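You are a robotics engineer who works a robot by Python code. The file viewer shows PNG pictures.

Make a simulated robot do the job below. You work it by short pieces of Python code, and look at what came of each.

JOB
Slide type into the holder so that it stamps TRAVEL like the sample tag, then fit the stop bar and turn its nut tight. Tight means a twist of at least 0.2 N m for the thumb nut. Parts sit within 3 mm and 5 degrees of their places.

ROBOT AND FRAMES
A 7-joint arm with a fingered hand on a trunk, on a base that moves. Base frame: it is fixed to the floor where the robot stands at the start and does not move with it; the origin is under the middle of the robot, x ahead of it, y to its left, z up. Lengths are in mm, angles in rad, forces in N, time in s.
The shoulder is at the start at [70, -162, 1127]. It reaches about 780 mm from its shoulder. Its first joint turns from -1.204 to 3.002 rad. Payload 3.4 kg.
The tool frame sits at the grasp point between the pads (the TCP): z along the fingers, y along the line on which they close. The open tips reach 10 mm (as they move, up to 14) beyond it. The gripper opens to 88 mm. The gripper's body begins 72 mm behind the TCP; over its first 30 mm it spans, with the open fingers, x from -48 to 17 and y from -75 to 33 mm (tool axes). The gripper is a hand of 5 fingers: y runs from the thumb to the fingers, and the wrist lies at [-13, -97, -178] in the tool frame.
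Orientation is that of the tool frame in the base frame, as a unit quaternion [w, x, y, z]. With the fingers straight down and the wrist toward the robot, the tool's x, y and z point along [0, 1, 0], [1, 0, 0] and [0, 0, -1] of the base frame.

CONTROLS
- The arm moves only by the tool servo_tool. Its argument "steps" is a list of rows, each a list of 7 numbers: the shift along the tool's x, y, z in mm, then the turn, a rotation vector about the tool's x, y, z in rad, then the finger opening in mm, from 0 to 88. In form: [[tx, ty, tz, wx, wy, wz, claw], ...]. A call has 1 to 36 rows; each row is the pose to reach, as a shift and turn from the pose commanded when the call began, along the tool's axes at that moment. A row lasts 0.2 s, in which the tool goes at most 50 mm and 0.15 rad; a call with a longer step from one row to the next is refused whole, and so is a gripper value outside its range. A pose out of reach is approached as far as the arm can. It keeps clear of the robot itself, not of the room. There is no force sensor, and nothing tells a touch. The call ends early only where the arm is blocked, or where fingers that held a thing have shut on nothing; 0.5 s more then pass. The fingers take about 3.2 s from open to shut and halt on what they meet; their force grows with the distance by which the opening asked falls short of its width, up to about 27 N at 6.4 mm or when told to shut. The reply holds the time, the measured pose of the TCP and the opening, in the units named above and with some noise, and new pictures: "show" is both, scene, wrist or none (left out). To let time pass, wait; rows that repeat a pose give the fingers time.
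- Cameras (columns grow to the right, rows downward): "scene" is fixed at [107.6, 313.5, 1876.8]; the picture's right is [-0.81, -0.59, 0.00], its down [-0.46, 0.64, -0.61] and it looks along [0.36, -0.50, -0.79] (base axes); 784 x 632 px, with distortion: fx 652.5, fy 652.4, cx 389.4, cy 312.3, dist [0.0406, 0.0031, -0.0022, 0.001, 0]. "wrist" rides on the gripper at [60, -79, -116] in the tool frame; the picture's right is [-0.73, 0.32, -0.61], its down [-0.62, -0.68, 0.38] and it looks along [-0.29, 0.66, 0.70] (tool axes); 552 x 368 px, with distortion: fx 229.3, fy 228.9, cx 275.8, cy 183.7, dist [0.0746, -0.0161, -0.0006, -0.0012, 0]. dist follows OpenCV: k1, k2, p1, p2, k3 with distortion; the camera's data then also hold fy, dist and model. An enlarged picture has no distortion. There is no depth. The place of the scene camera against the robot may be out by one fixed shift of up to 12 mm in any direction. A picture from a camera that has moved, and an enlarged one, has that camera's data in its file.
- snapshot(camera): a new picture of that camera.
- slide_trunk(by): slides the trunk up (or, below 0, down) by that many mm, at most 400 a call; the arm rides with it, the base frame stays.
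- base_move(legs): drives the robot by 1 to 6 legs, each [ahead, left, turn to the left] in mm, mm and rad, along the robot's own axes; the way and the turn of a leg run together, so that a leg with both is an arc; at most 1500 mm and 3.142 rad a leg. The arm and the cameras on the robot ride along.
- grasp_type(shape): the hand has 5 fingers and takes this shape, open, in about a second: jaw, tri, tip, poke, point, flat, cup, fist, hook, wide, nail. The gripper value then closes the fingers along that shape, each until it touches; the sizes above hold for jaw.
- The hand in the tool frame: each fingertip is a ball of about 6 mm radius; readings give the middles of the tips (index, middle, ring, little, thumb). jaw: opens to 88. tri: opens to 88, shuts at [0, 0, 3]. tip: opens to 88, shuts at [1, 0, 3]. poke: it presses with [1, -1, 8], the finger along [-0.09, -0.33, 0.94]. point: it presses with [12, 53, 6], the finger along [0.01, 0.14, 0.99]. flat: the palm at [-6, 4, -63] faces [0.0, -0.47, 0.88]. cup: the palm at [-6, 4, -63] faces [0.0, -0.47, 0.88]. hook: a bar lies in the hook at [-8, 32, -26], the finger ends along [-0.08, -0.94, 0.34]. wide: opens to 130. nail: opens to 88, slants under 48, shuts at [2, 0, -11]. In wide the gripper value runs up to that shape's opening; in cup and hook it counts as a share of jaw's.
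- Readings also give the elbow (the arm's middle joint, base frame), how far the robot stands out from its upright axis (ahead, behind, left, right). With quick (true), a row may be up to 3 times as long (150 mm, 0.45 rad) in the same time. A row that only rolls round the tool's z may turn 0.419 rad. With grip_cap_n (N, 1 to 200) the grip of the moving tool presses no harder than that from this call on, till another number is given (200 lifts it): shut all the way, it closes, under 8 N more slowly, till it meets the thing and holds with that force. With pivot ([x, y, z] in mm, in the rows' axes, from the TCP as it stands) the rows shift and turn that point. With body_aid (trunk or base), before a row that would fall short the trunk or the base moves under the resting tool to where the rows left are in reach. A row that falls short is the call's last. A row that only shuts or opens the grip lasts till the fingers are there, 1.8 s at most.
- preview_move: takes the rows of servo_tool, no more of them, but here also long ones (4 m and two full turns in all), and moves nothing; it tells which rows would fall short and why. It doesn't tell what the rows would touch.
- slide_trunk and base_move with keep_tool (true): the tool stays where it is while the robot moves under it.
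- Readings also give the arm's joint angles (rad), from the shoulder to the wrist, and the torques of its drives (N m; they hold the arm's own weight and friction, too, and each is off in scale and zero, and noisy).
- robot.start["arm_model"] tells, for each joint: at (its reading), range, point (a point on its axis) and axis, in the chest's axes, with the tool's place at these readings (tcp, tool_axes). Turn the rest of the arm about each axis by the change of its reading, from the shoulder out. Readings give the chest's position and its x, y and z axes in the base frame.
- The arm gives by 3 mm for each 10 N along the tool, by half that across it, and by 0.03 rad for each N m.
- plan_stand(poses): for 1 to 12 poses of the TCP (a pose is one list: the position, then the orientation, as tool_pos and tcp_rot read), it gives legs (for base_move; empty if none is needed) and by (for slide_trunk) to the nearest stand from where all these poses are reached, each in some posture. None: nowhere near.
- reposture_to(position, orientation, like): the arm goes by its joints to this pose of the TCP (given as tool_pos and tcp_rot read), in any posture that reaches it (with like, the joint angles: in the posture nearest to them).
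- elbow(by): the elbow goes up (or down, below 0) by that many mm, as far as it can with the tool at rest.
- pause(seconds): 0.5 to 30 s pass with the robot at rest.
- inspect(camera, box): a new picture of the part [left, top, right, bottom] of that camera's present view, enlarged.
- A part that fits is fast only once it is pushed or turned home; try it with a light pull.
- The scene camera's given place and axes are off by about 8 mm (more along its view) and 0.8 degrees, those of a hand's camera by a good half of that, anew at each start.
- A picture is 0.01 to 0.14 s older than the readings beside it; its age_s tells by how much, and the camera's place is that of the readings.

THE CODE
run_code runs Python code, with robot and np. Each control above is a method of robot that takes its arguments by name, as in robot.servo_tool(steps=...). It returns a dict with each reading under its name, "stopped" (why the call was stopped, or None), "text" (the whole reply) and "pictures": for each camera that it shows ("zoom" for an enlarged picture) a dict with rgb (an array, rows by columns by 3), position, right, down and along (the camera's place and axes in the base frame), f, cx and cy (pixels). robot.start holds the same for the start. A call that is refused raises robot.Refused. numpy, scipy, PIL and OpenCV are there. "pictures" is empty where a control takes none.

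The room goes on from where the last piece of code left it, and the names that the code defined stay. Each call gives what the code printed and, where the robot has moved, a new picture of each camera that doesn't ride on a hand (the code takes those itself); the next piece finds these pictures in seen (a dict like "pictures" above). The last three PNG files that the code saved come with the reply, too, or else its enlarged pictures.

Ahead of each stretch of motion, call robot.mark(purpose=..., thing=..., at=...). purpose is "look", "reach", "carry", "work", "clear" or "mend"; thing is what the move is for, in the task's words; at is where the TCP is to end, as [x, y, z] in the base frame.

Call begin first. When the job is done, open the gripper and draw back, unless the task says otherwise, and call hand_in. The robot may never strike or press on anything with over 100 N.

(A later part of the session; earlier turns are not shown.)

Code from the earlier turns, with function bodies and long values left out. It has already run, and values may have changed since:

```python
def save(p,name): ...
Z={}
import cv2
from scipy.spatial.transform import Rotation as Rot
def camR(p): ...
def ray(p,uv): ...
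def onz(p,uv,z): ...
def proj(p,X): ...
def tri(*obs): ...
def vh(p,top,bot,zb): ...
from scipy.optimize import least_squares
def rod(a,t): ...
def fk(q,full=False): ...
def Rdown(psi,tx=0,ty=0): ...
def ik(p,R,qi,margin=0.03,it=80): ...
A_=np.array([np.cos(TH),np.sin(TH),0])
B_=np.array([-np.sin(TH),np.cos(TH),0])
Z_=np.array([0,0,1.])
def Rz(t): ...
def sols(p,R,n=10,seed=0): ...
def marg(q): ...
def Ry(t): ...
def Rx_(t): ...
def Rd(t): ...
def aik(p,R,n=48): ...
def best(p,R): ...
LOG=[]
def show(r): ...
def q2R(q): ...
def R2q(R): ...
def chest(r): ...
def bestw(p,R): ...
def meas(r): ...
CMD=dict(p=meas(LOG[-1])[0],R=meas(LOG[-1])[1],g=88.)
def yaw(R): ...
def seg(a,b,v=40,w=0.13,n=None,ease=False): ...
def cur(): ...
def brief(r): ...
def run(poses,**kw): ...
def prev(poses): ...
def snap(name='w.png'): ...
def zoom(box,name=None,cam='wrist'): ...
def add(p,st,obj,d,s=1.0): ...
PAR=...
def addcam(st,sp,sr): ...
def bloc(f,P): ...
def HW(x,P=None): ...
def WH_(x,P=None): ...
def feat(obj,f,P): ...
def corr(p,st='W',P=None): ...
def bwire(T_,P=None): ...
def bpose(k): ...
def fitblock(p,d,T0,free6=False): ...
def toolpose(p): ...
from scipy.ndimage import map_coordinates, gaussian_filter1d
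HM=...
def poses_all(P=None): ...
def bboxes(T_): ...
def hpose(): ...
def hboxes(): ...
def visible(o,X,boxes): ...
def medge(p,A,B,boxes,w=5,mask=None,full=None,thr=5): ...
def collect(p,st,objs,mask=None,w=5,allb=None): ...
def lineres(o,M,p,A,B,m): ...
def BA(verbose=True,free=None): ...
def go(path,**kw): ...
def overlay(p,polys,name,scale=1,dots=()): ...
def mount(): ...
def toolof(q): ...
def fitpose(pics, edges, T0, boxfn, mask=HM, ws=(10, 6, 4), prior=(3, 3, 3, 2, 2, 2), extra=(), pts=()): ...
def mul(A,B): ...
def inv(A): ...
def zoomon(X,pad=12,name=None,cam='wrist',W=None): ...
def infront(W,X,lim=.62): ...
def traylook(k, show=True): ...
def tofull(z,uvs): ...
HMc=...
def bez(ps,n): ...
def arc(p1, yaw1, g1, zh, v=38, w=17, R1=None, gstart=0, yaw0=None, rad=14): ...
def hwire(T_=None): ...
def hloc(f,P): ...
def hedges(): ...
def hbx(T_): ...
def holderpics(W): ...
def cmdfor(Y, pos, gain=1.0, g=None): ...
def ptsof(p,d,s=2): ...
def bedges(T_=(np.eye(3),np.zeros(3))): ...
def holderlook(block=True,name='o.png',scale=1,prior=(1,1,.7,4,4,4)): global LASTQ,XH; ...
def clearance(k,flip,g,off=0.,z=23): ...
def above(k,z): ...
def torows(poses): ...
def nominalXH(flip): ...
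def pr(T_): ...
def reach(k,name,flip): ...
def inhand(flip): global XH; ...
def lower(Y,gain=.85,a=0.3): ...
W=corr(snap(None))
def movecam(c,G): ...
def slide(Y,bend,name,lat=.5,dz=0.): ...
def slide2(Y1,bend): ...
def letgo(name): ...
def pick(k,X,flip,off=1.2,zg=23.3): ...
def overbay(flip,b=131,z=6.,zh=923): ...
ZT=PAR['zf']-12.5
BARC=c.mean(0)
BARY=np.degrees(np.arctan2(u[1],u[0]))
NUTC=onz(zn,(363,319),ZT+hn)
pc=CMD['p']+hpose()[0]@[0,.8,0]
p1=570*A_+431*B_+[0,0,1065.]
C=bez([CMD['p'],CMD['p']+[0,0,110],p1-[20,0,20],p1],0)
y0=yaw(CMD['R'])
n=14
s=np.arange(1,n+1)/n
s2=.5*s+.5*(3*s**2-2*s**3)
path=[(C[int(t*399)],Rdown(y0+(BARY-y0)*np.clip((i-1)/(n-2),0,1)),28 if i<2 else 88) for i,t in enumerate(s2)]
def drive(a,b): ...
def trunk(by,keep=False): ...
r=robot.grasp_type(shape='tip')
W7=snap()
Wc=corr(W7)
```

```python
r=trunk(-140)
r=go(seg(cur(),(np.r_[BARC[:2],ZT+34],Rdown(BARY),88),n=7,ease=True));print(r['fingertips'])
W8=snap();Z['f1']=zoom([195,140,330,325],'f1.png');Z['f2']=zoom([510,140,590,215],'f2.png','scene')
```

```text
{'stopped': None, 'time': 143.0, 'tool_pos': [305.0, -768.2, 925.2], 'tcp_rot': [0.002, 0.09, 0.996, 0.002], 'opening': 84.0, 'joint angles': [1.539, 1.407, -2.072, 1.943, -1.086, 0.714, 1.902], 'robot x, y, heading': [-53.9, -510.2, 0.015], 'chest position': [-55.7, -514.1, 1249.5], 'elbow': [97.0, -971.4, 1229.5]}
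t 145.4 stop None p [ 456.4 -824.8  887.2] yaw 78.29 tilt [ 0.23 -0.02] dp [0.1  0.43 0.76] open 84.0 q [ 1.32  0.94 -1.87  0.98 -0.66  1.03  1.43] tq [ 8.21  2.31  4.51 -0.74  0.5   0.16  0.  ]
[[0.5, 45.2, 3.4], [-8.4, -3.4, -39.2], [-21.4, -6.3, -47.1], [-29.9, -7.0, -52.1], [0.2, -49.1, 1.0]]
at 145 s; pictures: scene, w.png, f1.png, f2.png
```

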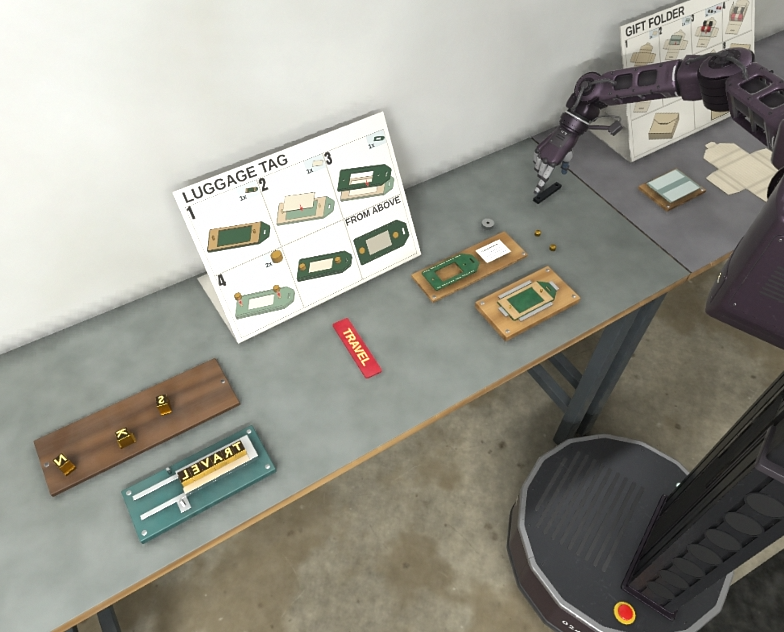

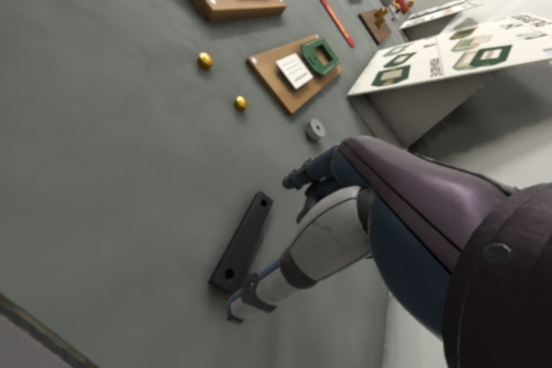

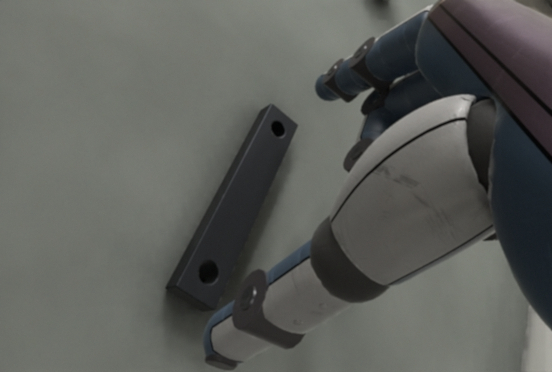

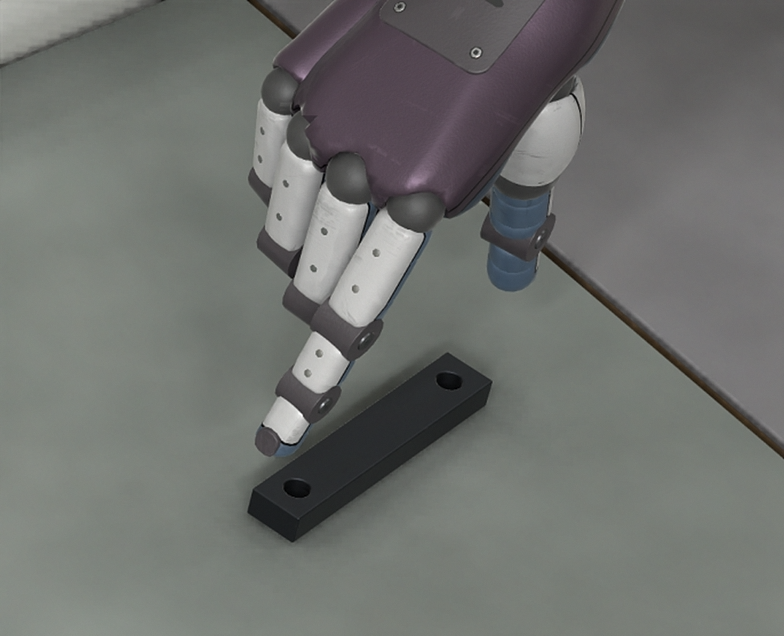

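```python
r=robot.grasp_type(shape='tri');LOG.append(r);print(r['fingertips'],r['opening']);brief(r)
g1=corr(zoom([228,180,300,240]));g2=corr(zoom([190,243,270,303]));gn=corr(zoom([285,105,345,155]))
overlay(g1,[],'o1.png',2);overlay(g2,[],'o2.png',2);overlay(gn,[],'o.png',1)
```

```text
[[7.1, 46.2, 3.0], [-8.6, 47.3, 4.1], [-21.4, -6.3, -47.1], [-29.9, -7.0, -52.1], [0.2, -49.1, 1.0]] 86.1
t 146.3 stop None p [ 456.3 -824.6  887. ] yaw 78.29 tilt [ 0.23 -0.02] dp [-0.    0.63  0.56] open 86.1 q [ 1.32  0.94 -1.87  0.98 -0.66  1.03  1.43] tq [ 8.62  2.97  4.35 -0.53  0.47  0.08  0.02]
at 146 s; pictures: scene, o1.png, o2.png, o.png
```

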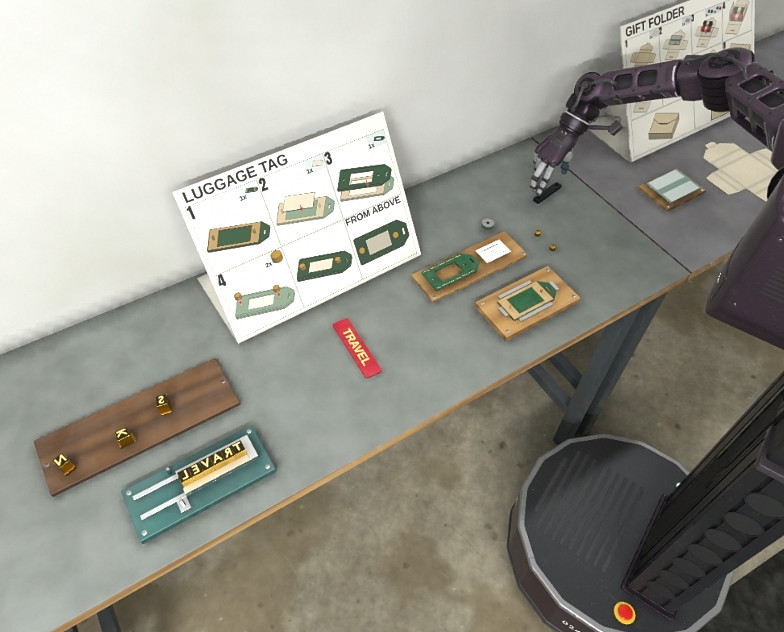

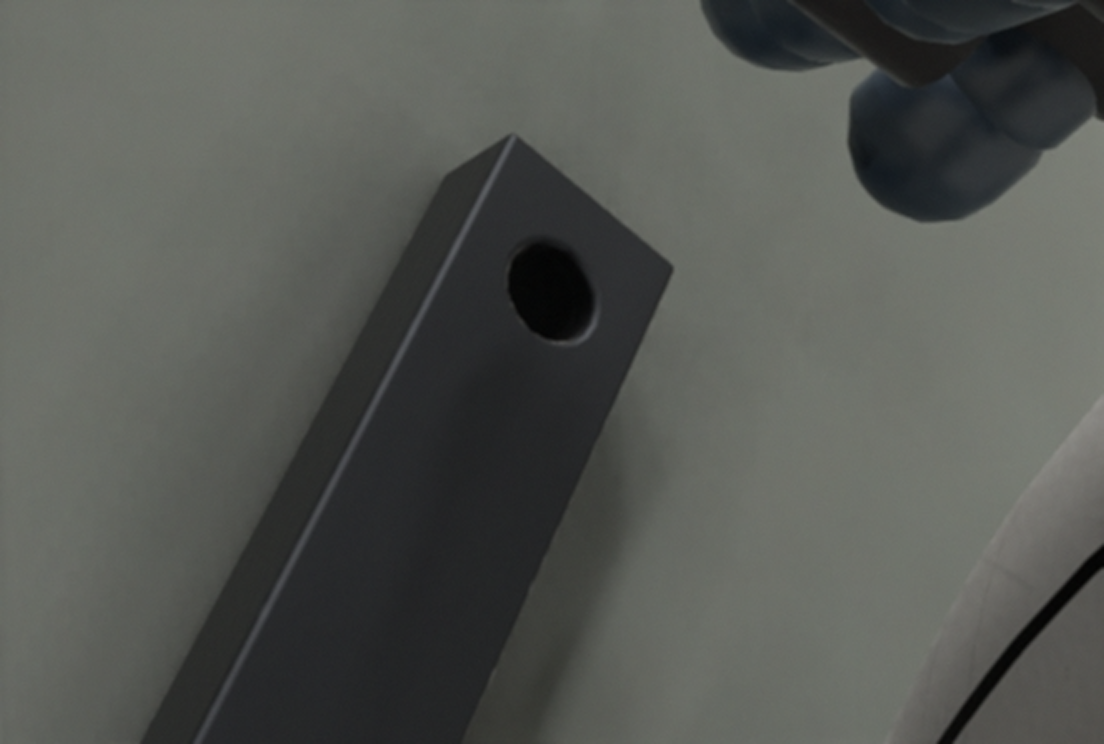

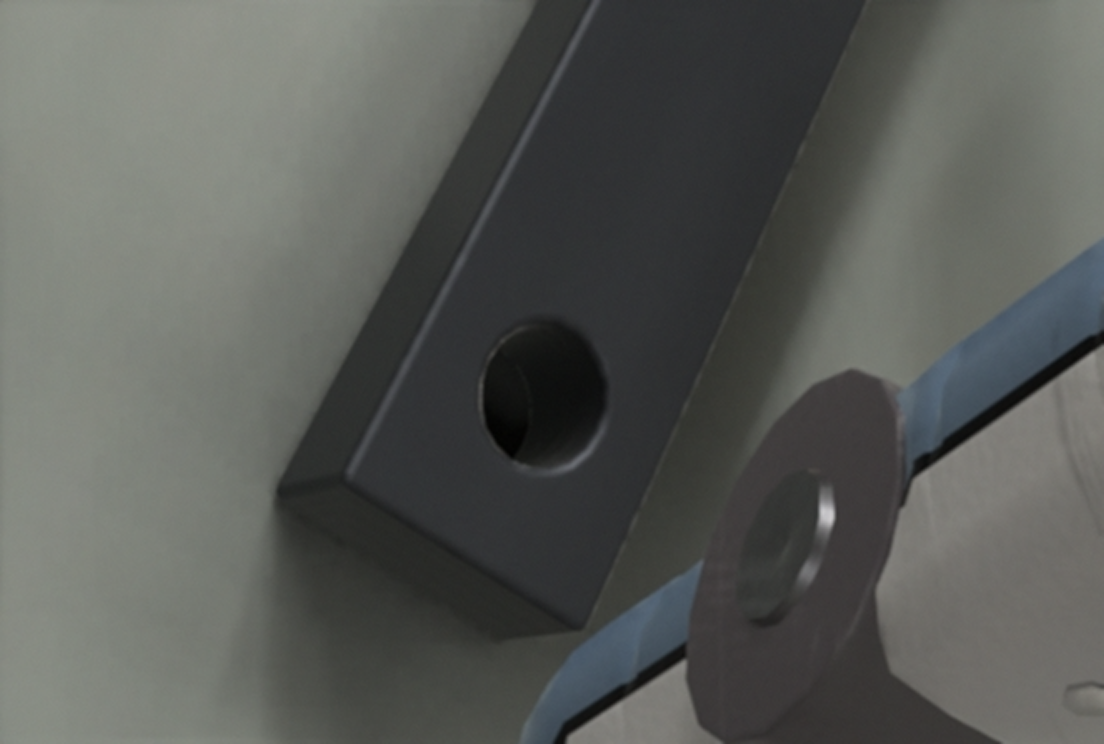

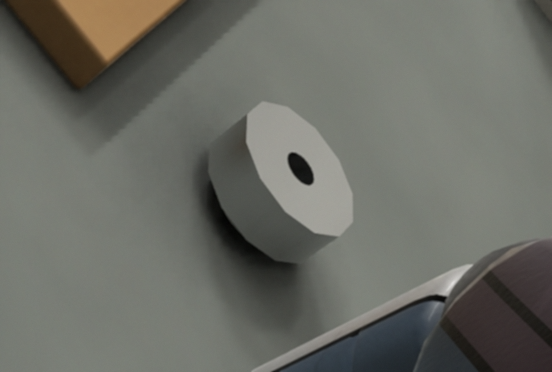

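```python
h2=lambda uv:(np.array(uv)+.5)/2-.5
# bar frame: x along the bar (toward the fingers), y = tool x side, z up, origin at bottom centre
obs=[(g1,(1,1,1),(513,131)),(g1,(1,-1,1),(675,267)),(g1,(1,1,0),(444,178)),(g2,(-1,1,1),(345,478)),(g2,(-1,-1,1),(583,630)),(g2,(-1,1,0),(275,492))]
p,R=toolof(g1)
def f(x):
    Rb=Rz(np.radians(x[3]))@Rot.from_rotvec([x[8],x[9],0],degrees=True).as_matrix();o=[proj(c,x[:3]+Rb@(np.array(s)*[x[4]/2,x[5]/2,x[6]]))[0]-h2(uv) for c,s,uv in obs]
    o+=[proj(g1,x[:3]+Rb@[32+x[7],0,x[6]])[0]-h2((552,290)),proj(g2,x[:3]+Rb@[-32+x[7],0,x[6]])[0]-h2((545,395)),x[8:]/.3]
    return np.concatenate(o)
s=least_squares(f,np.r_[BARC[:2],ZT,BARY,82,15.7,8,0,0,0]);print(s.x,np.abs(s.fun).max())
BL_,BW_,BH_=s.x[4:7];TBAR=(Rz(np.radians(s.x[3])),s.x[:3]);X=mul(inv(TBAR),(R,p));print('tool in bar',X[1],yaw(X[0]))
print('nut',onz(gn,(301,168),s.x[2]+9.1),NUTC)
gt=corr(zoom([265,150,335,210]));fts=p+np.array(LOG[-1]['fingertips'])@R.T
def ring(c,o,rad):
    d=(c-o)/np.linalg.norm(c-o);u=np.cross(d,Z_);u/=np.linalg.norm(u);v=np.cross(d,u);t=np.linspace(0,2*np.pi,40);return c+rad*(np.outer(np.cos(t),u)+np.outer(np.sin(t),v))
overlay(gt,[ring(c,gt['position'],6) for c in fts[:2]],'o1.png');gt2=corr(zoom([205,275,275,335]));overlay(gt2,[ring(fts[4],gt['position'],6)],'o2.png')
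```

```text
[ 452.72 -825.35  851.07   78.25   81.3    15.53    8.75    0.07    0.01   -0.03] 0.8804572032368583
tool in bar [-0.31 -2.45 35.38] 0.18262887369002348
nut [ 512.74 -647.56  860.17] [ 513.88 -656.86  861.57]
at 146 s; pictures: o1.png, o2.png
```

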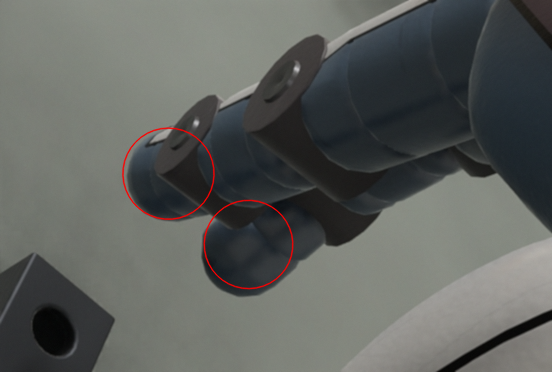

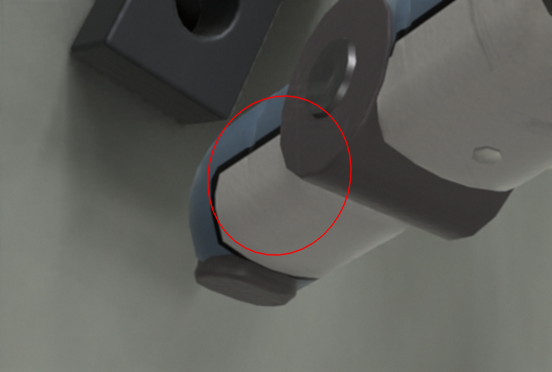

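```python
r=robot.grasp_type(shape='wide');LOG.append(r);print(r['fingertips'],r['opening']);CMD['g']=130
d=TBAR[0]@(np.array([0,2,22])-X[1])
r=go(seg(cur(),(CMD['p']+d,CMD['R'],96),n=5));print(r['fingertips'])
def barE():
    c=lambda s:np.array(s)*[BL_/2,BW_/2,BH_]
    E=[(c((-1,s,z)),c((1,s,z))) for s in(1,-1) for z in(0,1)]+[(c((e,-1,1)),c((e,1,1))) for e in(1,-1)]+[(c((e,s,0)),c((e,s,1))) for e in(1,-1) for s in(1,-1)]
    return E
def barbox(T_): return [(T_,(-BL_/2,-BW_/2,0),(BL_/2,BW_/2,BH_))]
def circ(c,r,n=30):
    t=np.linspace(0,2*np.pi,n);return np.array(c)+r*np.c_[np.cos(t),np.sin(t),0*t]
def barwire(T_): return [np.array(e)@T_[0].T+T_[1] for e in barE()]+[circ([s*32,0,BH_],3.5)@T_[0].T+T_[1] for s in(1,-1)]
def barlook(T0,prior=(2,2,1,.3,.3,1),extra=(),ws=(20,10,5,3)):
    W=corr(snap(None));pics=[zoomon(np.array([[x,y,z] for x in xs for y in(-8,8) for z in(0,9)])@T0[0].T+T0[1],10,W=W) for xs in((0,41),(-41,0))]
    Tb=fitpose(pics,barE(),T0,barbox,mask=None,ws=ws,prior=prior,extra=extra);p,R=toolof(W)
    for i,q in enumerate(pics): overlay(q,barwire(Tb),f'o{i+1}.png')
    X=mul(inv(Tb),(R,p));print('tool in bar',X[1],'yaw %.2f'%yaw(X[0]));return X,Tb,pics
X,TBAR,pics=barlook(TBAR);print(X[1]+np.array(r['fingertips'])@X[0].T);z=zoom([515,160,580,215],'z.png','scene')
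```

```text
[[5.5, 69.8, -12.5], [-8.9, 68.3, -9.8], [-24.2, 64.7, -9.3], [-37.9, 57.4, -23.1], [0.2, -71.4, -13.5]] 128.2
t 148.8 stop None p [ 452.  -825.   872.2] yaw 78.29 tilt [ 0.23 -0.02] dp [-0.01 -0.98 -0.87] open 94.0 q [ 1.28  0.93 -1.86  0.96 -0.65  1.01  1.4 ] tq [ 8.77  3.77  4.15 -0.43  0.44  0.12  0.03]
[[4.2, 51.4, 0.8], [-9.2, 54.3, 0.7], [-23.4, 54.9, -1.8], [-36.6, 51.7, -19.0], [-0.2, -54.8, -1.5]]
  fit n 9 med 0.13 p90 0.38 x [ 1.15 -0.81  0.49 -0.02 -0.06 -0.07] sd [0.22 0.18 0.4  0.28 0.25 0.15]
tool in bar [-0.07  1.45 20.58] yaw 0.21
[[ 51.32   5.83  19.77]
 [ 54.27  -7.56  19.92]
 [ 54.92 -21.75  22.47]
 [ 51.76 -34.9   39.72]
 [-54.87   1.05  22.06]]
at 149 s; pictures: scene, o1.png, o2.png, z.png
```

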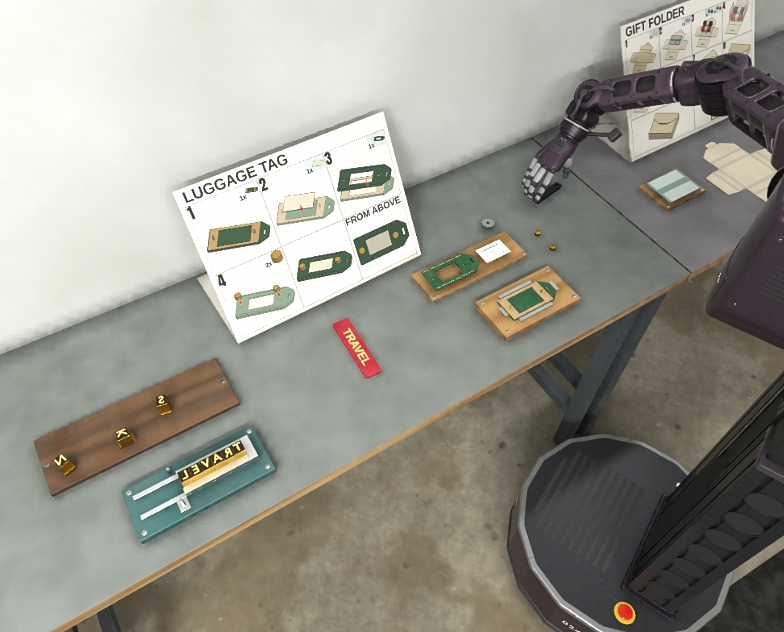

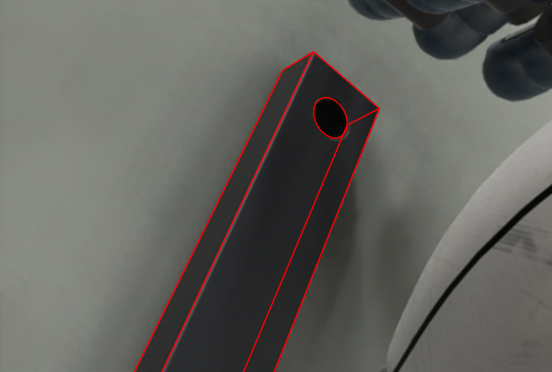

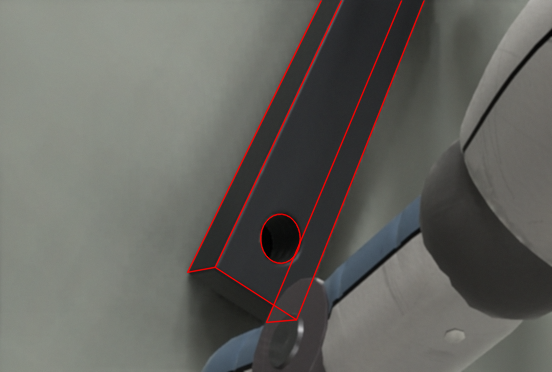

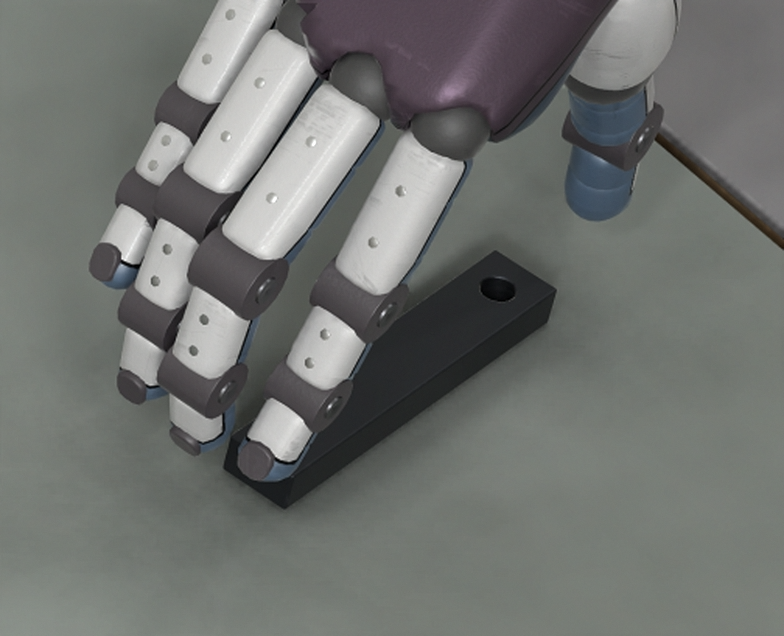

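```python
p0=CMD['p'].copy();f=lambda z:(p0+TBAR[0]@(np.array([.8,2.0,z])-X[1]),CMD['R'].copy())
r=go([(*f(15),96),(*f(11),96),(*f(8.8),92),(*f(8.8),73)]);print(r['fingertips'])
X,TBAR,pics=barlook(TBAR);print(X[1]+np.array(r['fingertips'])@X[0].T);z=zoom([515,160,580,215],'z.png','scene')
```

```text
t 150.9 stop None p [ 453.2 -823.3  862. ] yaw 78.29 tilt [ 0.22 -0.14] dp [ 1.55 -0.25  0.71] open 77.2 q [ 1.24  0.9  -1.85  0.92 -0.63  1.01  1.37] tq [ 8.19  3.27  3.43 -0.7   0.22  0.03  0.06]
[[4.5, 44.1, 2.7], [-9.1, 44.2, 2.7], [-23.7, 39.0, 0.6], [-36.2, 40.4, -12.6], [0.9, -45.1, 3.4]]
  fit n 6 med 0.13 p90 0.61 x [ 0.01 -1.35  0.22 -0.03  0.01  0.33] sd [2.   0.32 0.63 0.28 0.29 0.2 ]
tool in bar [-0.62  1.87  9.56] yaw -0.12
[[ 43.49   6.27   6.81]
 [ 43.56  -7.33   6.83]
 [ 38.33 -21.92   8.96]
 [ 39.71 -34.4   22.18]
 [-45.72   2.86   6.21]]
at 151 s; pictures: scene, o1.png, o2.png, z.png
```

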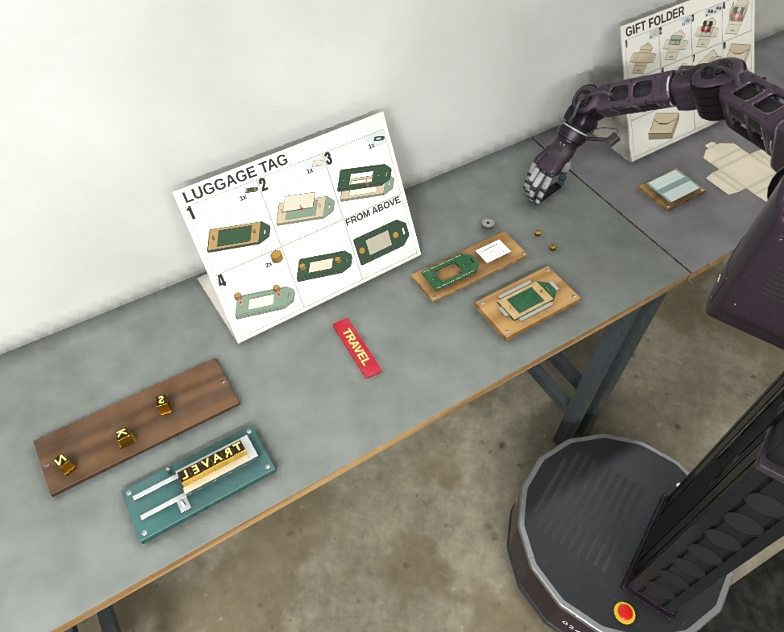

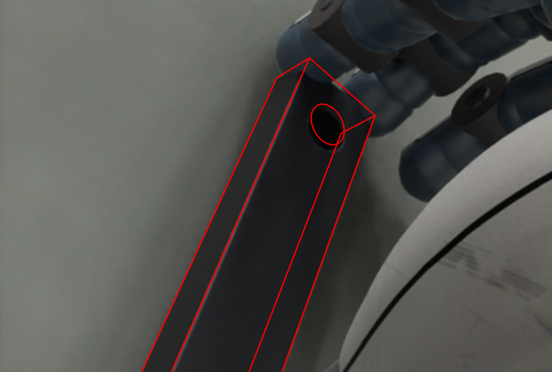

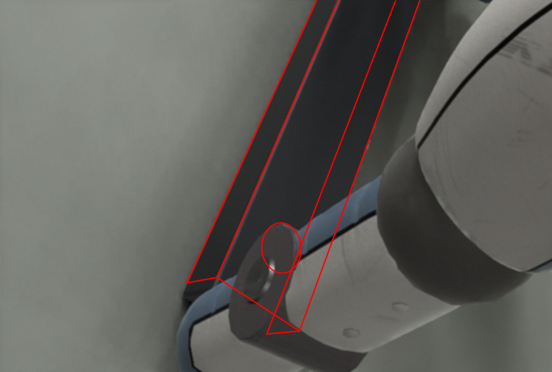

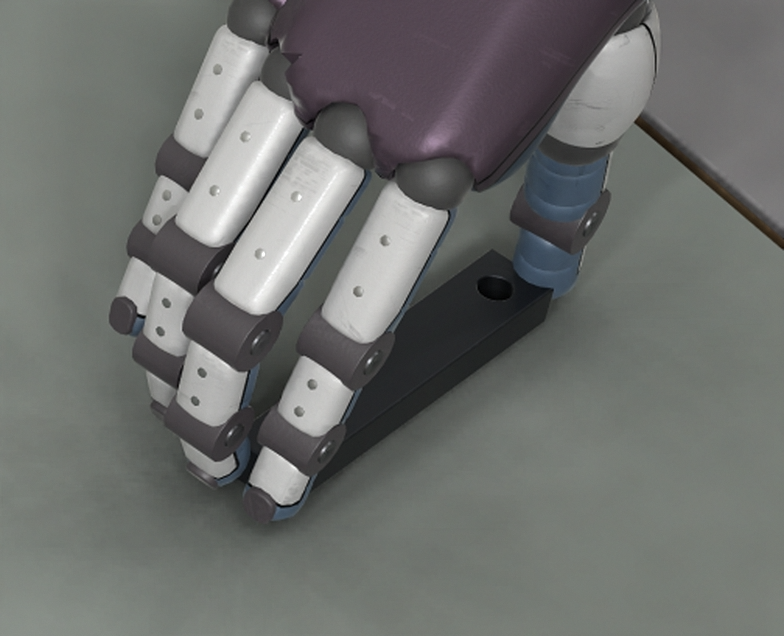

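```python
robot.mark(purpose='carry',thing='stop bar',at=[float(v) for v in HW([-2,116.6,12])])
p0=CMD['p'].copy();R0_=CMD['R'].copy();p1=488*A_-634*B_+[0,0,925.]
st=[(p0+[0,0,z],R0_,73) for z in(3,9,18)]
C=bez([p0+[0,0,18],p0+[0,0,70],p1+[30,0,0],p1],0);n=14;s=np.arange(1,n+1)/n;y0=yaw(R0_);y1=PAR['hyaw']+180
path=st+[(C[int(t*399)],Rdown(y0+(y1-y0)*(.6*t+.4*(3*t*t-2*t**3))),73) for t in s]
r=go(path);print(r['fingertips'])
XB=inv(X);W=corr(snap());p,R=toolof(W)
X,Tb,pics=barlook(mul((R,p),XB),prior=(2,1,.5,2,.5,1))
```

```text
t 154.2 stop stopped in row 15: the held thing left the tool; the commanded pose is now the measured one p [ 238.  -779.1  924.5] yaw 145.69 tilt [ 0.36 -0.2 ] dp [33.82 -5.53 -0.5 ] open 72.4 q [ 1.47  1.27 -1.99  1.94 -1.16  1.33  1.12] tq [5.33 0.48 4.45 0.42 0.58 0.28 0.03]
time: 154.2
tool_pos: [238.0, -779.1, 924.5]
tcp_rot: [0.002, -0.467, 0.884, -0.003]
opening: 72.4
shape: wide
fingertips: [[5.1, 41.6, 4.7], [-9.2, 41.8, 3.0], [-22.8, 43.1, 1.1], [-36.4, 43.5, -12.7], [0.4, -40.5, 3.3]]
joint angles: [1.471, 1.269, -1.988, 1.939, -1.159, 1.326, 1.119]
joint torques: [5.33, 0.48, 4.45, 0.42, 0.58, 0.28, 0.03]
elbow: [136.5, -958.3, 1223.9]
joints allow a turn about the tool's z of: [1.571, -1.396]
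trunk travel left (down, up): [-736.0, 204.0]
robot x, y, heading: [-53.9, -510.2, 0.015]
stands out: [433.0, 261.0, 261.0, 520.0]
chest position: [-56.2, -514.5, 1248.6]
chest axes: [[0.9999, 0.0163, 0.0001], [-0.0163, 0.9999, 0.0021], [-0.0001, -0.0021, 1.0]]
stopped in row 15: the held thing left the tool; the commanded pose is now the measured one
Traceback (most recent call last):
  File "code82", line 7, in <module>
    r=go(path);print(r['fingertips'])
  File "code28", line 6, in go
    return run(path,**kw)
  File "code14", line 27, in run
    print(r['text']);CMD['p'],CMD['R']=meas(r);raise RuntimeError('stopped')
                                               ^^^^^^^^^^^^^^^^^^^^^^^^^^^^^
RuntimeError: stopped
at 154 s; pictures: scene
```

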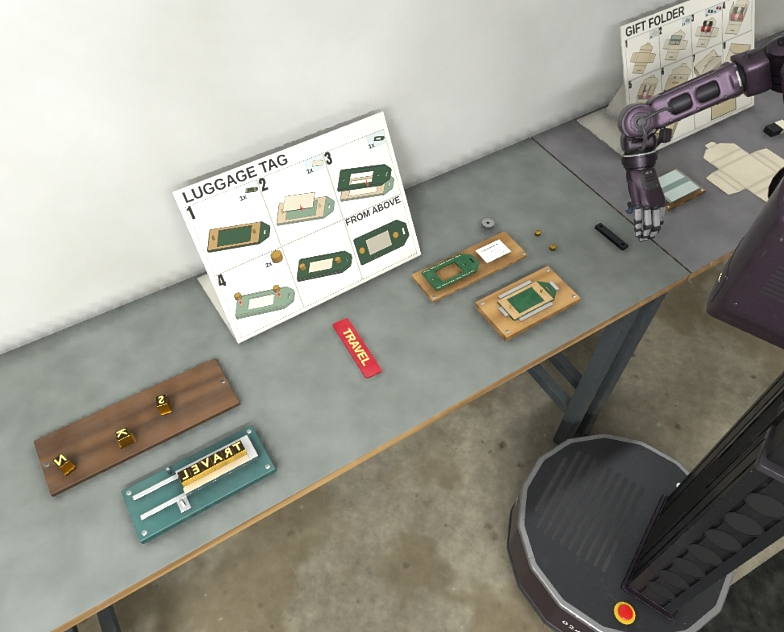

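```python
Z['bar2']=zoom([585,212,640,260],'z.png','scene');z=zoom([400,160,640,350],'z2.png','scene');W=snap()
```

```text
at 154 s; pictures: z.png, z2.png, w.png
```

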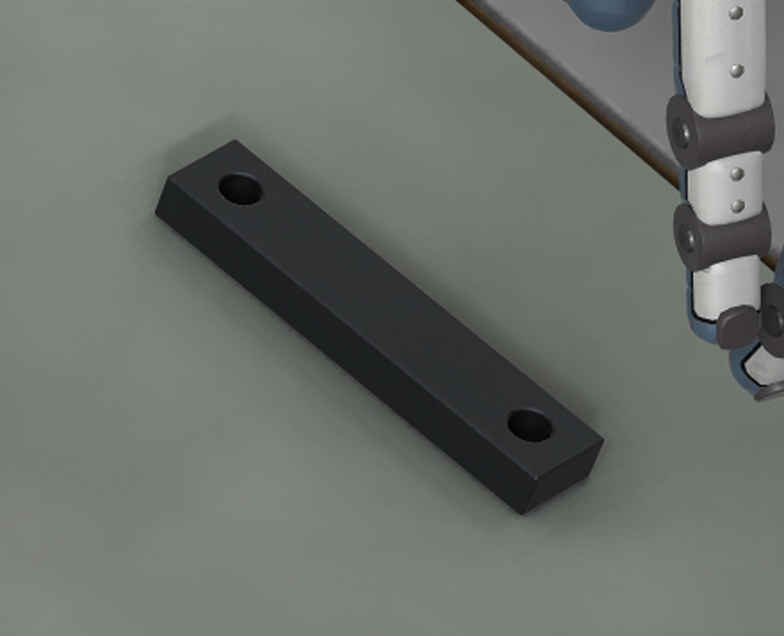

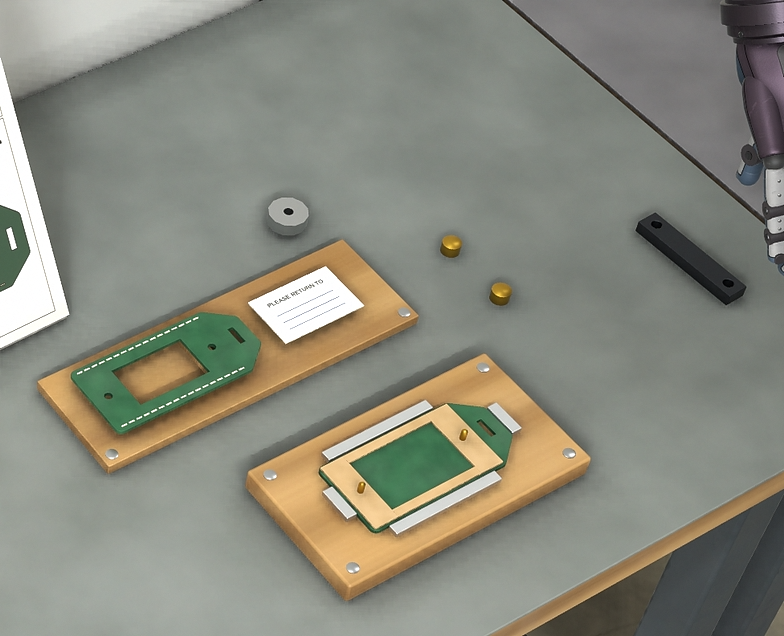

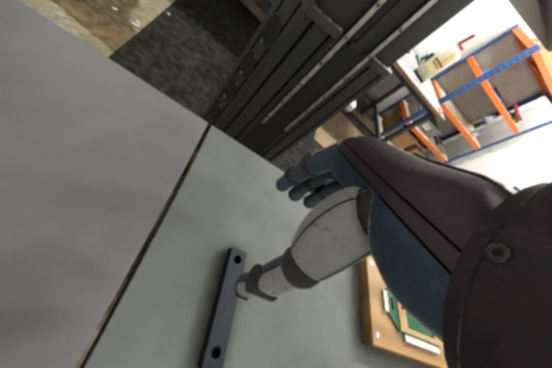

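```python
zb=corr(Z['bar2'],'S');hF=onz(zb,(241,188),860.5);hN=onz(zb,(530,425),860.5);Wc=corr(W)
wF=onz(Wc,(216.5,352.5),860);wN=onz(Wc,(237.5,259.5),860);print(hF,hN,wF,wN,np.linalg.norm(hF-hN))
u=(hN-hF);ub=np.degrees(np.arctan2(u[1],u[0]));print(ub)
cen=(wF+wN)/2;cen[2]=851.3;TBAR=(Rz(np.radians(ub)),cen)
gp=cen+TBAR[0]@[-31.5,0,0]
robot.mark(purpose='mend',thing='stop bar',at=[float(v) for v in gp+[0,0,9]])
r=robot.grasp_type(shape='tri');LOG.append(r);CMD['g']=88
r=go(seg(cur(),(gp+[0,0,27],Rdown(ub-90),29),ease=True));print(r['fingertips'])
def holefit(q,c,rad=3.5,Rn=np.eye(3)):
    # pixel of a hole's centre from the rim of its dark blob
    uv=proj(q,c)[0];P0=proj(q,c+circ([0,0,0],rad,49)[:-1]@Rn.T);im=cv2.GaussianBlur(q['rgb'].astype(np.float32).mean(2),(0,0),1.);im=np.log(im+8)
    def sc(d):
        a=uv+d+(P0-uv)*.86;b=uv+d+(P0-uv)*1.14
        return np.mean(np.clip(map_coordinates(im,[b[:,1],b[:,0]],order=1,mode='nearest')-map_coordinates(im,[a[:,1],a[:,0]],order=1,mode='nearest'),-.3,.9))
    bd=np.zeros(2)
    for st,n in((3,12),(1,4),(.3,4)):
        bd=max((bd+st*np.array([i,j]) for i in range(-n,n+1) for j in range(-n,n+1)),key=sc)
    return uv+bd,sc(bd)
def barlook(T0,prior=(2,2,1,.3,.3,1),extra=(),ws=(20,10,5,3),mask=HMc,holes=True,scale=1,more=()):
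    W=corr(snap(None));pics=[zoomon(np.array([[x,y,z] for x in xs for y in(-8,8) for z in(0,9)])@T0[0].T+T0[1],12,W=W) for xs in((0,41),(-41,0))]
    pts=[]
    if holes:
        for q,s in zip(pics,(1,-1)):
            c=np.array([s*32.,0,BH_]);uv,sc=holefit(q,T0[0]@c+T0[1],Rn=T0[0]);print('  hole',s,uv,round(float(sc),2))
            if sc>.35: pts.append((q,c,uv))
    Tb=fitpose(pics,barE(),T0,barbox,mask=mask,ws=((0,)+tuple(ws[1:]) if len(pts)==2 else ws),prior=prior,extra=extra,pts=pts);p,R=toolof(W)
    for i,q in enumerate(pics): overlay(q,barwire(Tb)+list(more),f'o{i+1}.png',scale)
    X=mul(inv(Tb),(R,p));print('tool in bar',X[1],'yaw %.2f'%yaw(X[0]),'tilt',np.degrees(X[0][:2,2]));return X,Tb,pics
X,TBAR,pics=barlook(TBAR,mask=HM);snap()
```

```text
[ 311.27 -794.45  860.5 ] [ 250.84 -772.81  860.5 ] [ 310.81 -792.98  860.  ] [ 250.46 -771.79  860.  ] 64.1889959887136
160.29681367721244
t 158.2 stop None p [ 311.3 -795.1  878.2] yaw 70.30 tilt [0. 0.] dp [ 1.01 -2.1  -0.1 ] open 30.5 q [ 1.29  1.39 -1.96  1.81 -1.02  0.56  1.84] tq [ 4.7   4.08  4.43  0.84  0.22 -0.15  0.04]
[[6.6, 19.7, 3.3], [-7.3, 19.7, 3.6], [-20.8, -5.8, -45.8], [-30.7, -7.1, -51.6], [0.1, -20.9, 2.2]]
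  hole 1 [214.9  122.46] 0.9
  hole -1 [348.85 221.29] 0.87
  fit n 9 med 0.18 p90 0.54 x [ 2.06  1.35  1.76 -0.04  0.1   0.04] sd [0.06 0.14 0.24 0.27 0.28 0.18]
tool in bar [-33.92   1.1   26.42] yaw -89.96 tilt [ 0.15 -0.02]
at 158 s; pictures: scene, o1.png, o2.png, w.png
```

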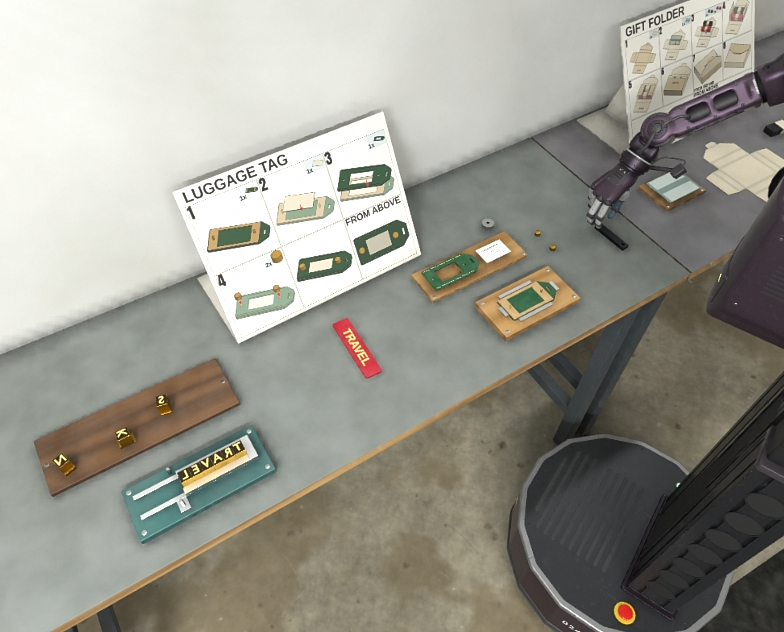

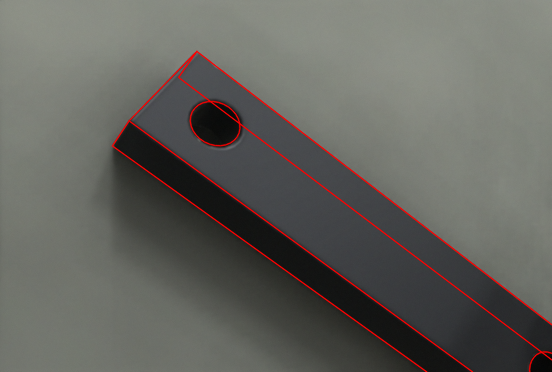

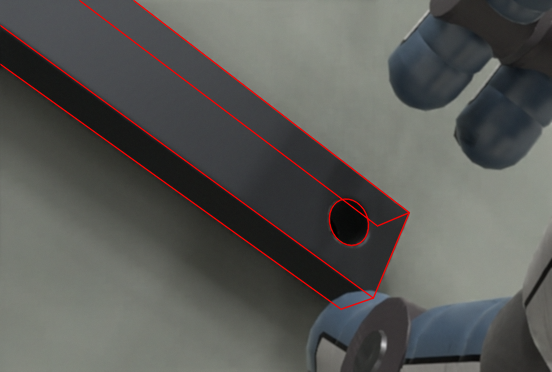

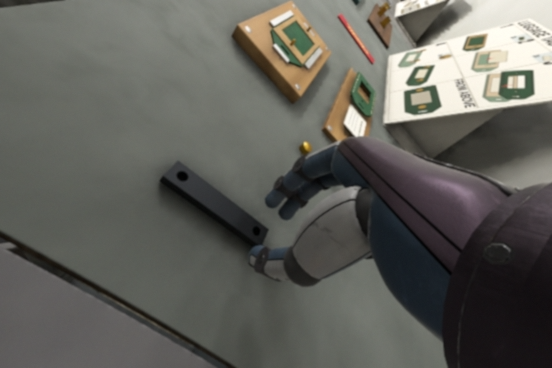

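```python
p0=CMD['p'].copy();f=lambda z:(p0+TBAR[0]@(np.array([-31.,-.5,z])-X[1]),CMD['R'].copy())
r=go([(*f(19),29),(*f(12),29),(*f(8.4),29)]);print(r['fingertips'])
X,TBAR,pics=barlook(TBAR,mask=HM)
d=np.array([-31,-.5,8.3])-X[1];assert np.linalg.norm(d)<3.5
pc=CMD['p']+TBAR[0]@(d*[.8,.8,.8])
r=go([(pc,CMD['R'],23),(pc,CMD['R'],0)],grip_cap_n=24);print(r['fingertips'])
X,TBAR,pics=barlook(TBAR,prior=(2,2,1,2,1,3))
r=go([(pc+[0,0,z],CMD['R'],0) for z in(2,6,12)]);print(r['fingertips'])
def heldbar(**k):
    global XB
    p,R=toolof(corr(snap(None)));X,Tb,pics=barlook(mul((R,p),XB),prior=(1,1,.5,3,3,3),**k);XB=inv(X);return X,Tb,pics
XB=inv(X);X,Tb,pics=heldbar();z=zoom([575,195,640,260],'z.png','scene')
```

```text
t 159.1 stop None p [ 307.4 -791.9  860.4] yaw 70.30 tilt [0. 0.] dp [-0.71 -1.39  0.12] open 30.5 q [ 1.24  1.35 -1.97  1.78 -0.98  0.52  1.79] tq [ 4.07  4.69  4.55  0.36  0.28  0.05 -0.02]
[[6.6, 19.7, 3.3], [-8.4, 19.6, 2.8], [-20.8, -5.8, -45.8], [-30.7, -7.1, -51.6], [0.1, -20.9, 2.2]]
  hole 1 [234.39 131.69] 0.9
  hole -1 [358.45 226.59] 0.88
  fit n 10 med 0.29 p90 0.78 x [-0.68 -0.68 -0.66 -0.09  0.02 -0.11] sd [0.06 0.14 0.21 0.27 0.27 0.2 ]
tool in bar [-30.34  -0.75   7.96] yaw -89.92 tilt [ 0.07 -0.06]
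t 160.5 stop None p [ 309.  -791.4  861.3] yaw 70.30 tilt [0.13 0.09] dp [ 0.46 -0.52  0.75] open 15.0 q [ 1.24  1.36 -1.97  1.79 -0.99  0.52  1.8 ] tq [ 3.23  3.93  2.48  0.13 -0.13 -0.08 -0.11]
[[7.2, 12.3, 2.0], [-7.3, 11.9, 1.9], [-21.0, -6.4, -52.8], [-30.2, -5.5, -57.8], [1.2, -6.1, -0.6]]
  hole 1 [242.21 103.3 ] 0.9
  hole -1 [356.41 213.38] 0.41
  fit n 9 med 0.26 p90 0.59 x [ 1.15 -3.11  0.59 -3.54 -0.05 -2.7 ] sd [0.06 0.21 0.31 0.6  0.56 0.36]
tool in bar [-31.2    0.37   9.26] yaw -87.13 tilt [0.09 3.46]
t 161.5 stop None p [ 309.2 -792.8  873.2] yaw 70.30 tilt [0. 0.] dp [ 0.66 -1.92  0.65] open 9.8 q [ 1.27  1.37 -1.96  1.81 -1.02  0.55  1.84] tq [ 4.99  3.61  4.97  0.78  0.37 -0.09  0.02]
[[5.7, 8.3, 2.3], [-4.4, 10.1, 1.7], [-21.0, -3.9, -54.7], [-30.9, -3.9, -59.1], [-0.9, -7.8, 1.3]]
  hole 1 [218.38 101.52] 0.01
  hole -1 [352.58 254.99] 0.25
Traceback (most recent call last):
  File "code85", line 12, in heldbar
    p,R=toolof(corr(snap(None)));X,Tb,pics=barlook(mul((R,p),XB),prior=(1,1,.5,3,3,3),**k);XB=inv(X);return X,Tb,pics
                                           ~~~~~~~^^^^^^^^^^^^^^^^^^^^^^^^^^^^^^^^^^^^^^^^
  File "code84", line 27, in barlook
    Tb=fitpose(pics,barE(),T0,barbox,mask=mask,ws=((0,)+tuple(ws[1:]) if len(pts)==2 else ws),prior=prior,extra=extra,pts=pts);p,R=toolof(W)
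  File "code31", line 23, in fitpose
    s=least_squares(res,x,x_scale='jac');x=s.x
  File "code31", line 19, in res
    R,t=mk(x);d=np.concatenate([lineres(p['position'],Mc,p,R@a+t,R@b+t,m) for p,Mc,a,b,m in M]+[proj(p,R@a+t)[0]-uv for p,a,uv in pts])
                ~~~~~~~~~~~~~~^^^^^^^^^^^^^^^^^^^^^^^^^^^^^^^^^^^^^^^^^^^^^^^^^^^^^^^^^^^^^^^^^^^^^^^^^^^^^^^^^^^^^^^^^^^^^^^^^^^^^^^^^
ValueError: need at least one array to concatenate
at 162 s; pictures: scene, o1.png, o2.png
```

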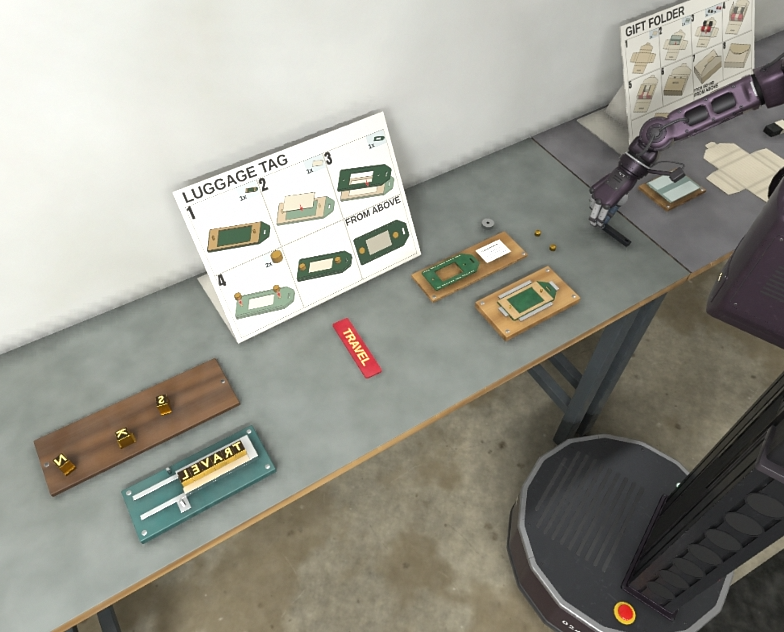

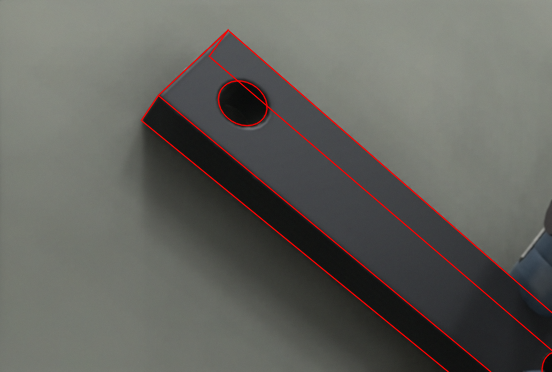

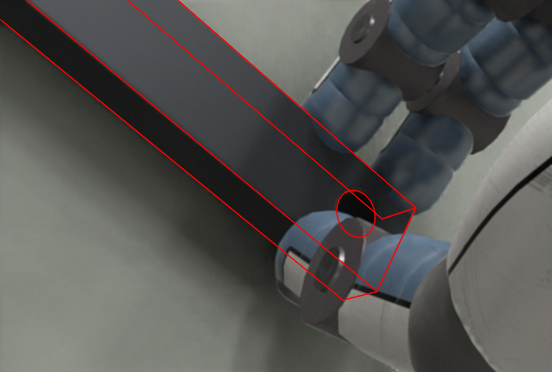

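```python
q=corr(zoom([165,135,310,275]));overlay(q,[],'o.png',2);z=zoom([575,195,640,260],'z.png','scene')
```

```text
at 162 s; pictures: o.png, z.png
```

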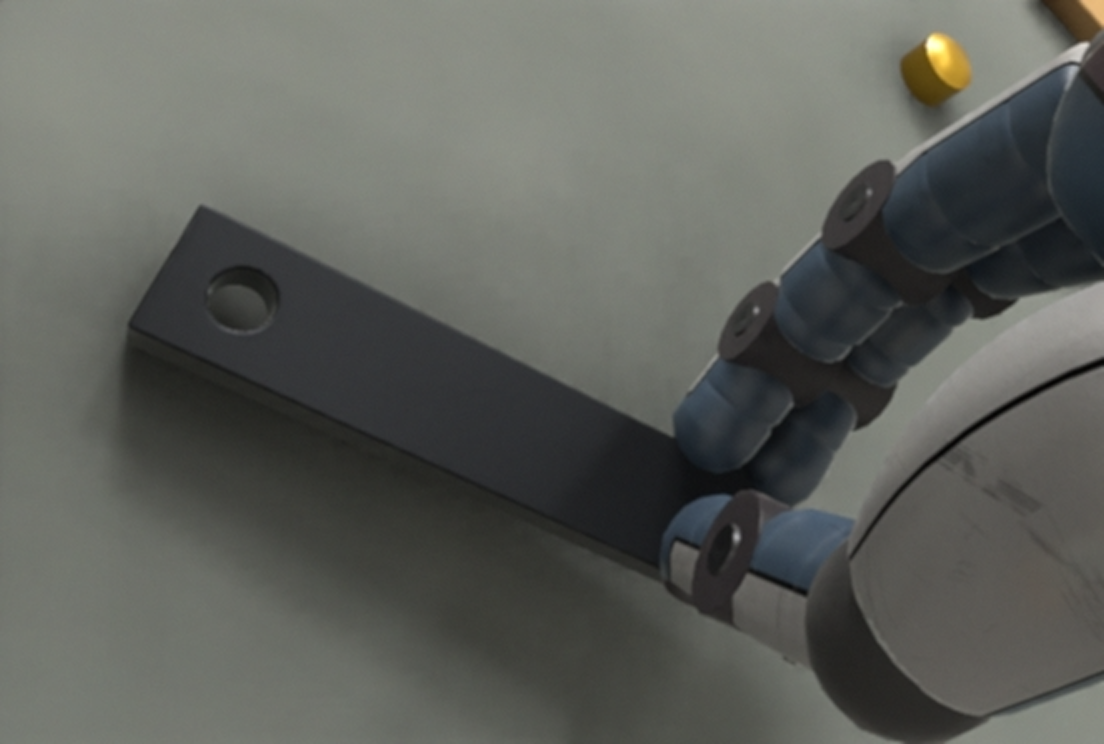

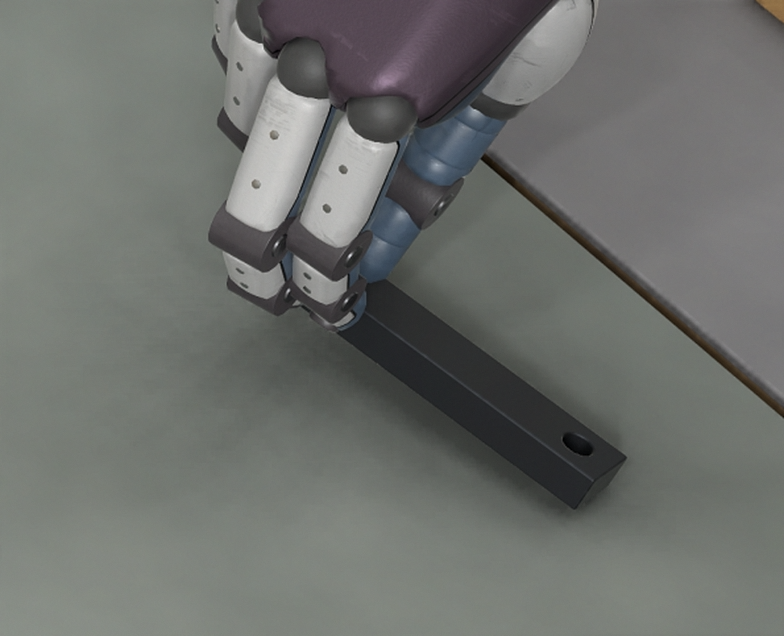

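```python
p,R=toolof(q);cc=lambda s:np.array(s)*[BL_/2,BW_/2,BH_]
T0=mul(mul((R,p),XB),(Rot.from_rotvec([-30,0,0],degrees=True).as_matrix(),np.zeros(3)))
Tn=fitpose([q],barE(),T0,barbox,mask=HMc,ws=(0,6,3),prior=(3,4,4,20,10,10),pts=[(q,cc((1,-1,1)),h2((202,205))),(q,cc((1,1,1)),h2((129,326))),(q,cc((1,1,0)),h2((125,347))),(q,np.array([32,0,BH_]),h2((242,299)))])
print(Tn[1],Rot.from_matrix(Tn[0]).as_euler('ZYX',degrees=True),[(Tn[0]@cc(s)+Tn[1])[2]-TBAR[1][2] for s in((1,1,0),(-1,1,0))])
overlay(q,barwire(Tn)+[ring(c,q['position'],6) for c in (p+np.array(LOG[-1]['fingertips'])@R.T)[[0,1,4]]],'o.png',2)
```

```text
fit n 3 med 0.38 p90 0.96 x [-1.96  8.06  2.31 22.7   2.89 13.23] sd [0.15 0.23 1.92 1.87 1.87 0.33]
[ 279.58 -789.17  859.57] [168.68   7.49  -9.99] [np.float64(-0.0686429302520537), np.float64(10.533903392253706)]
at 162 s; pictures: o.png
```

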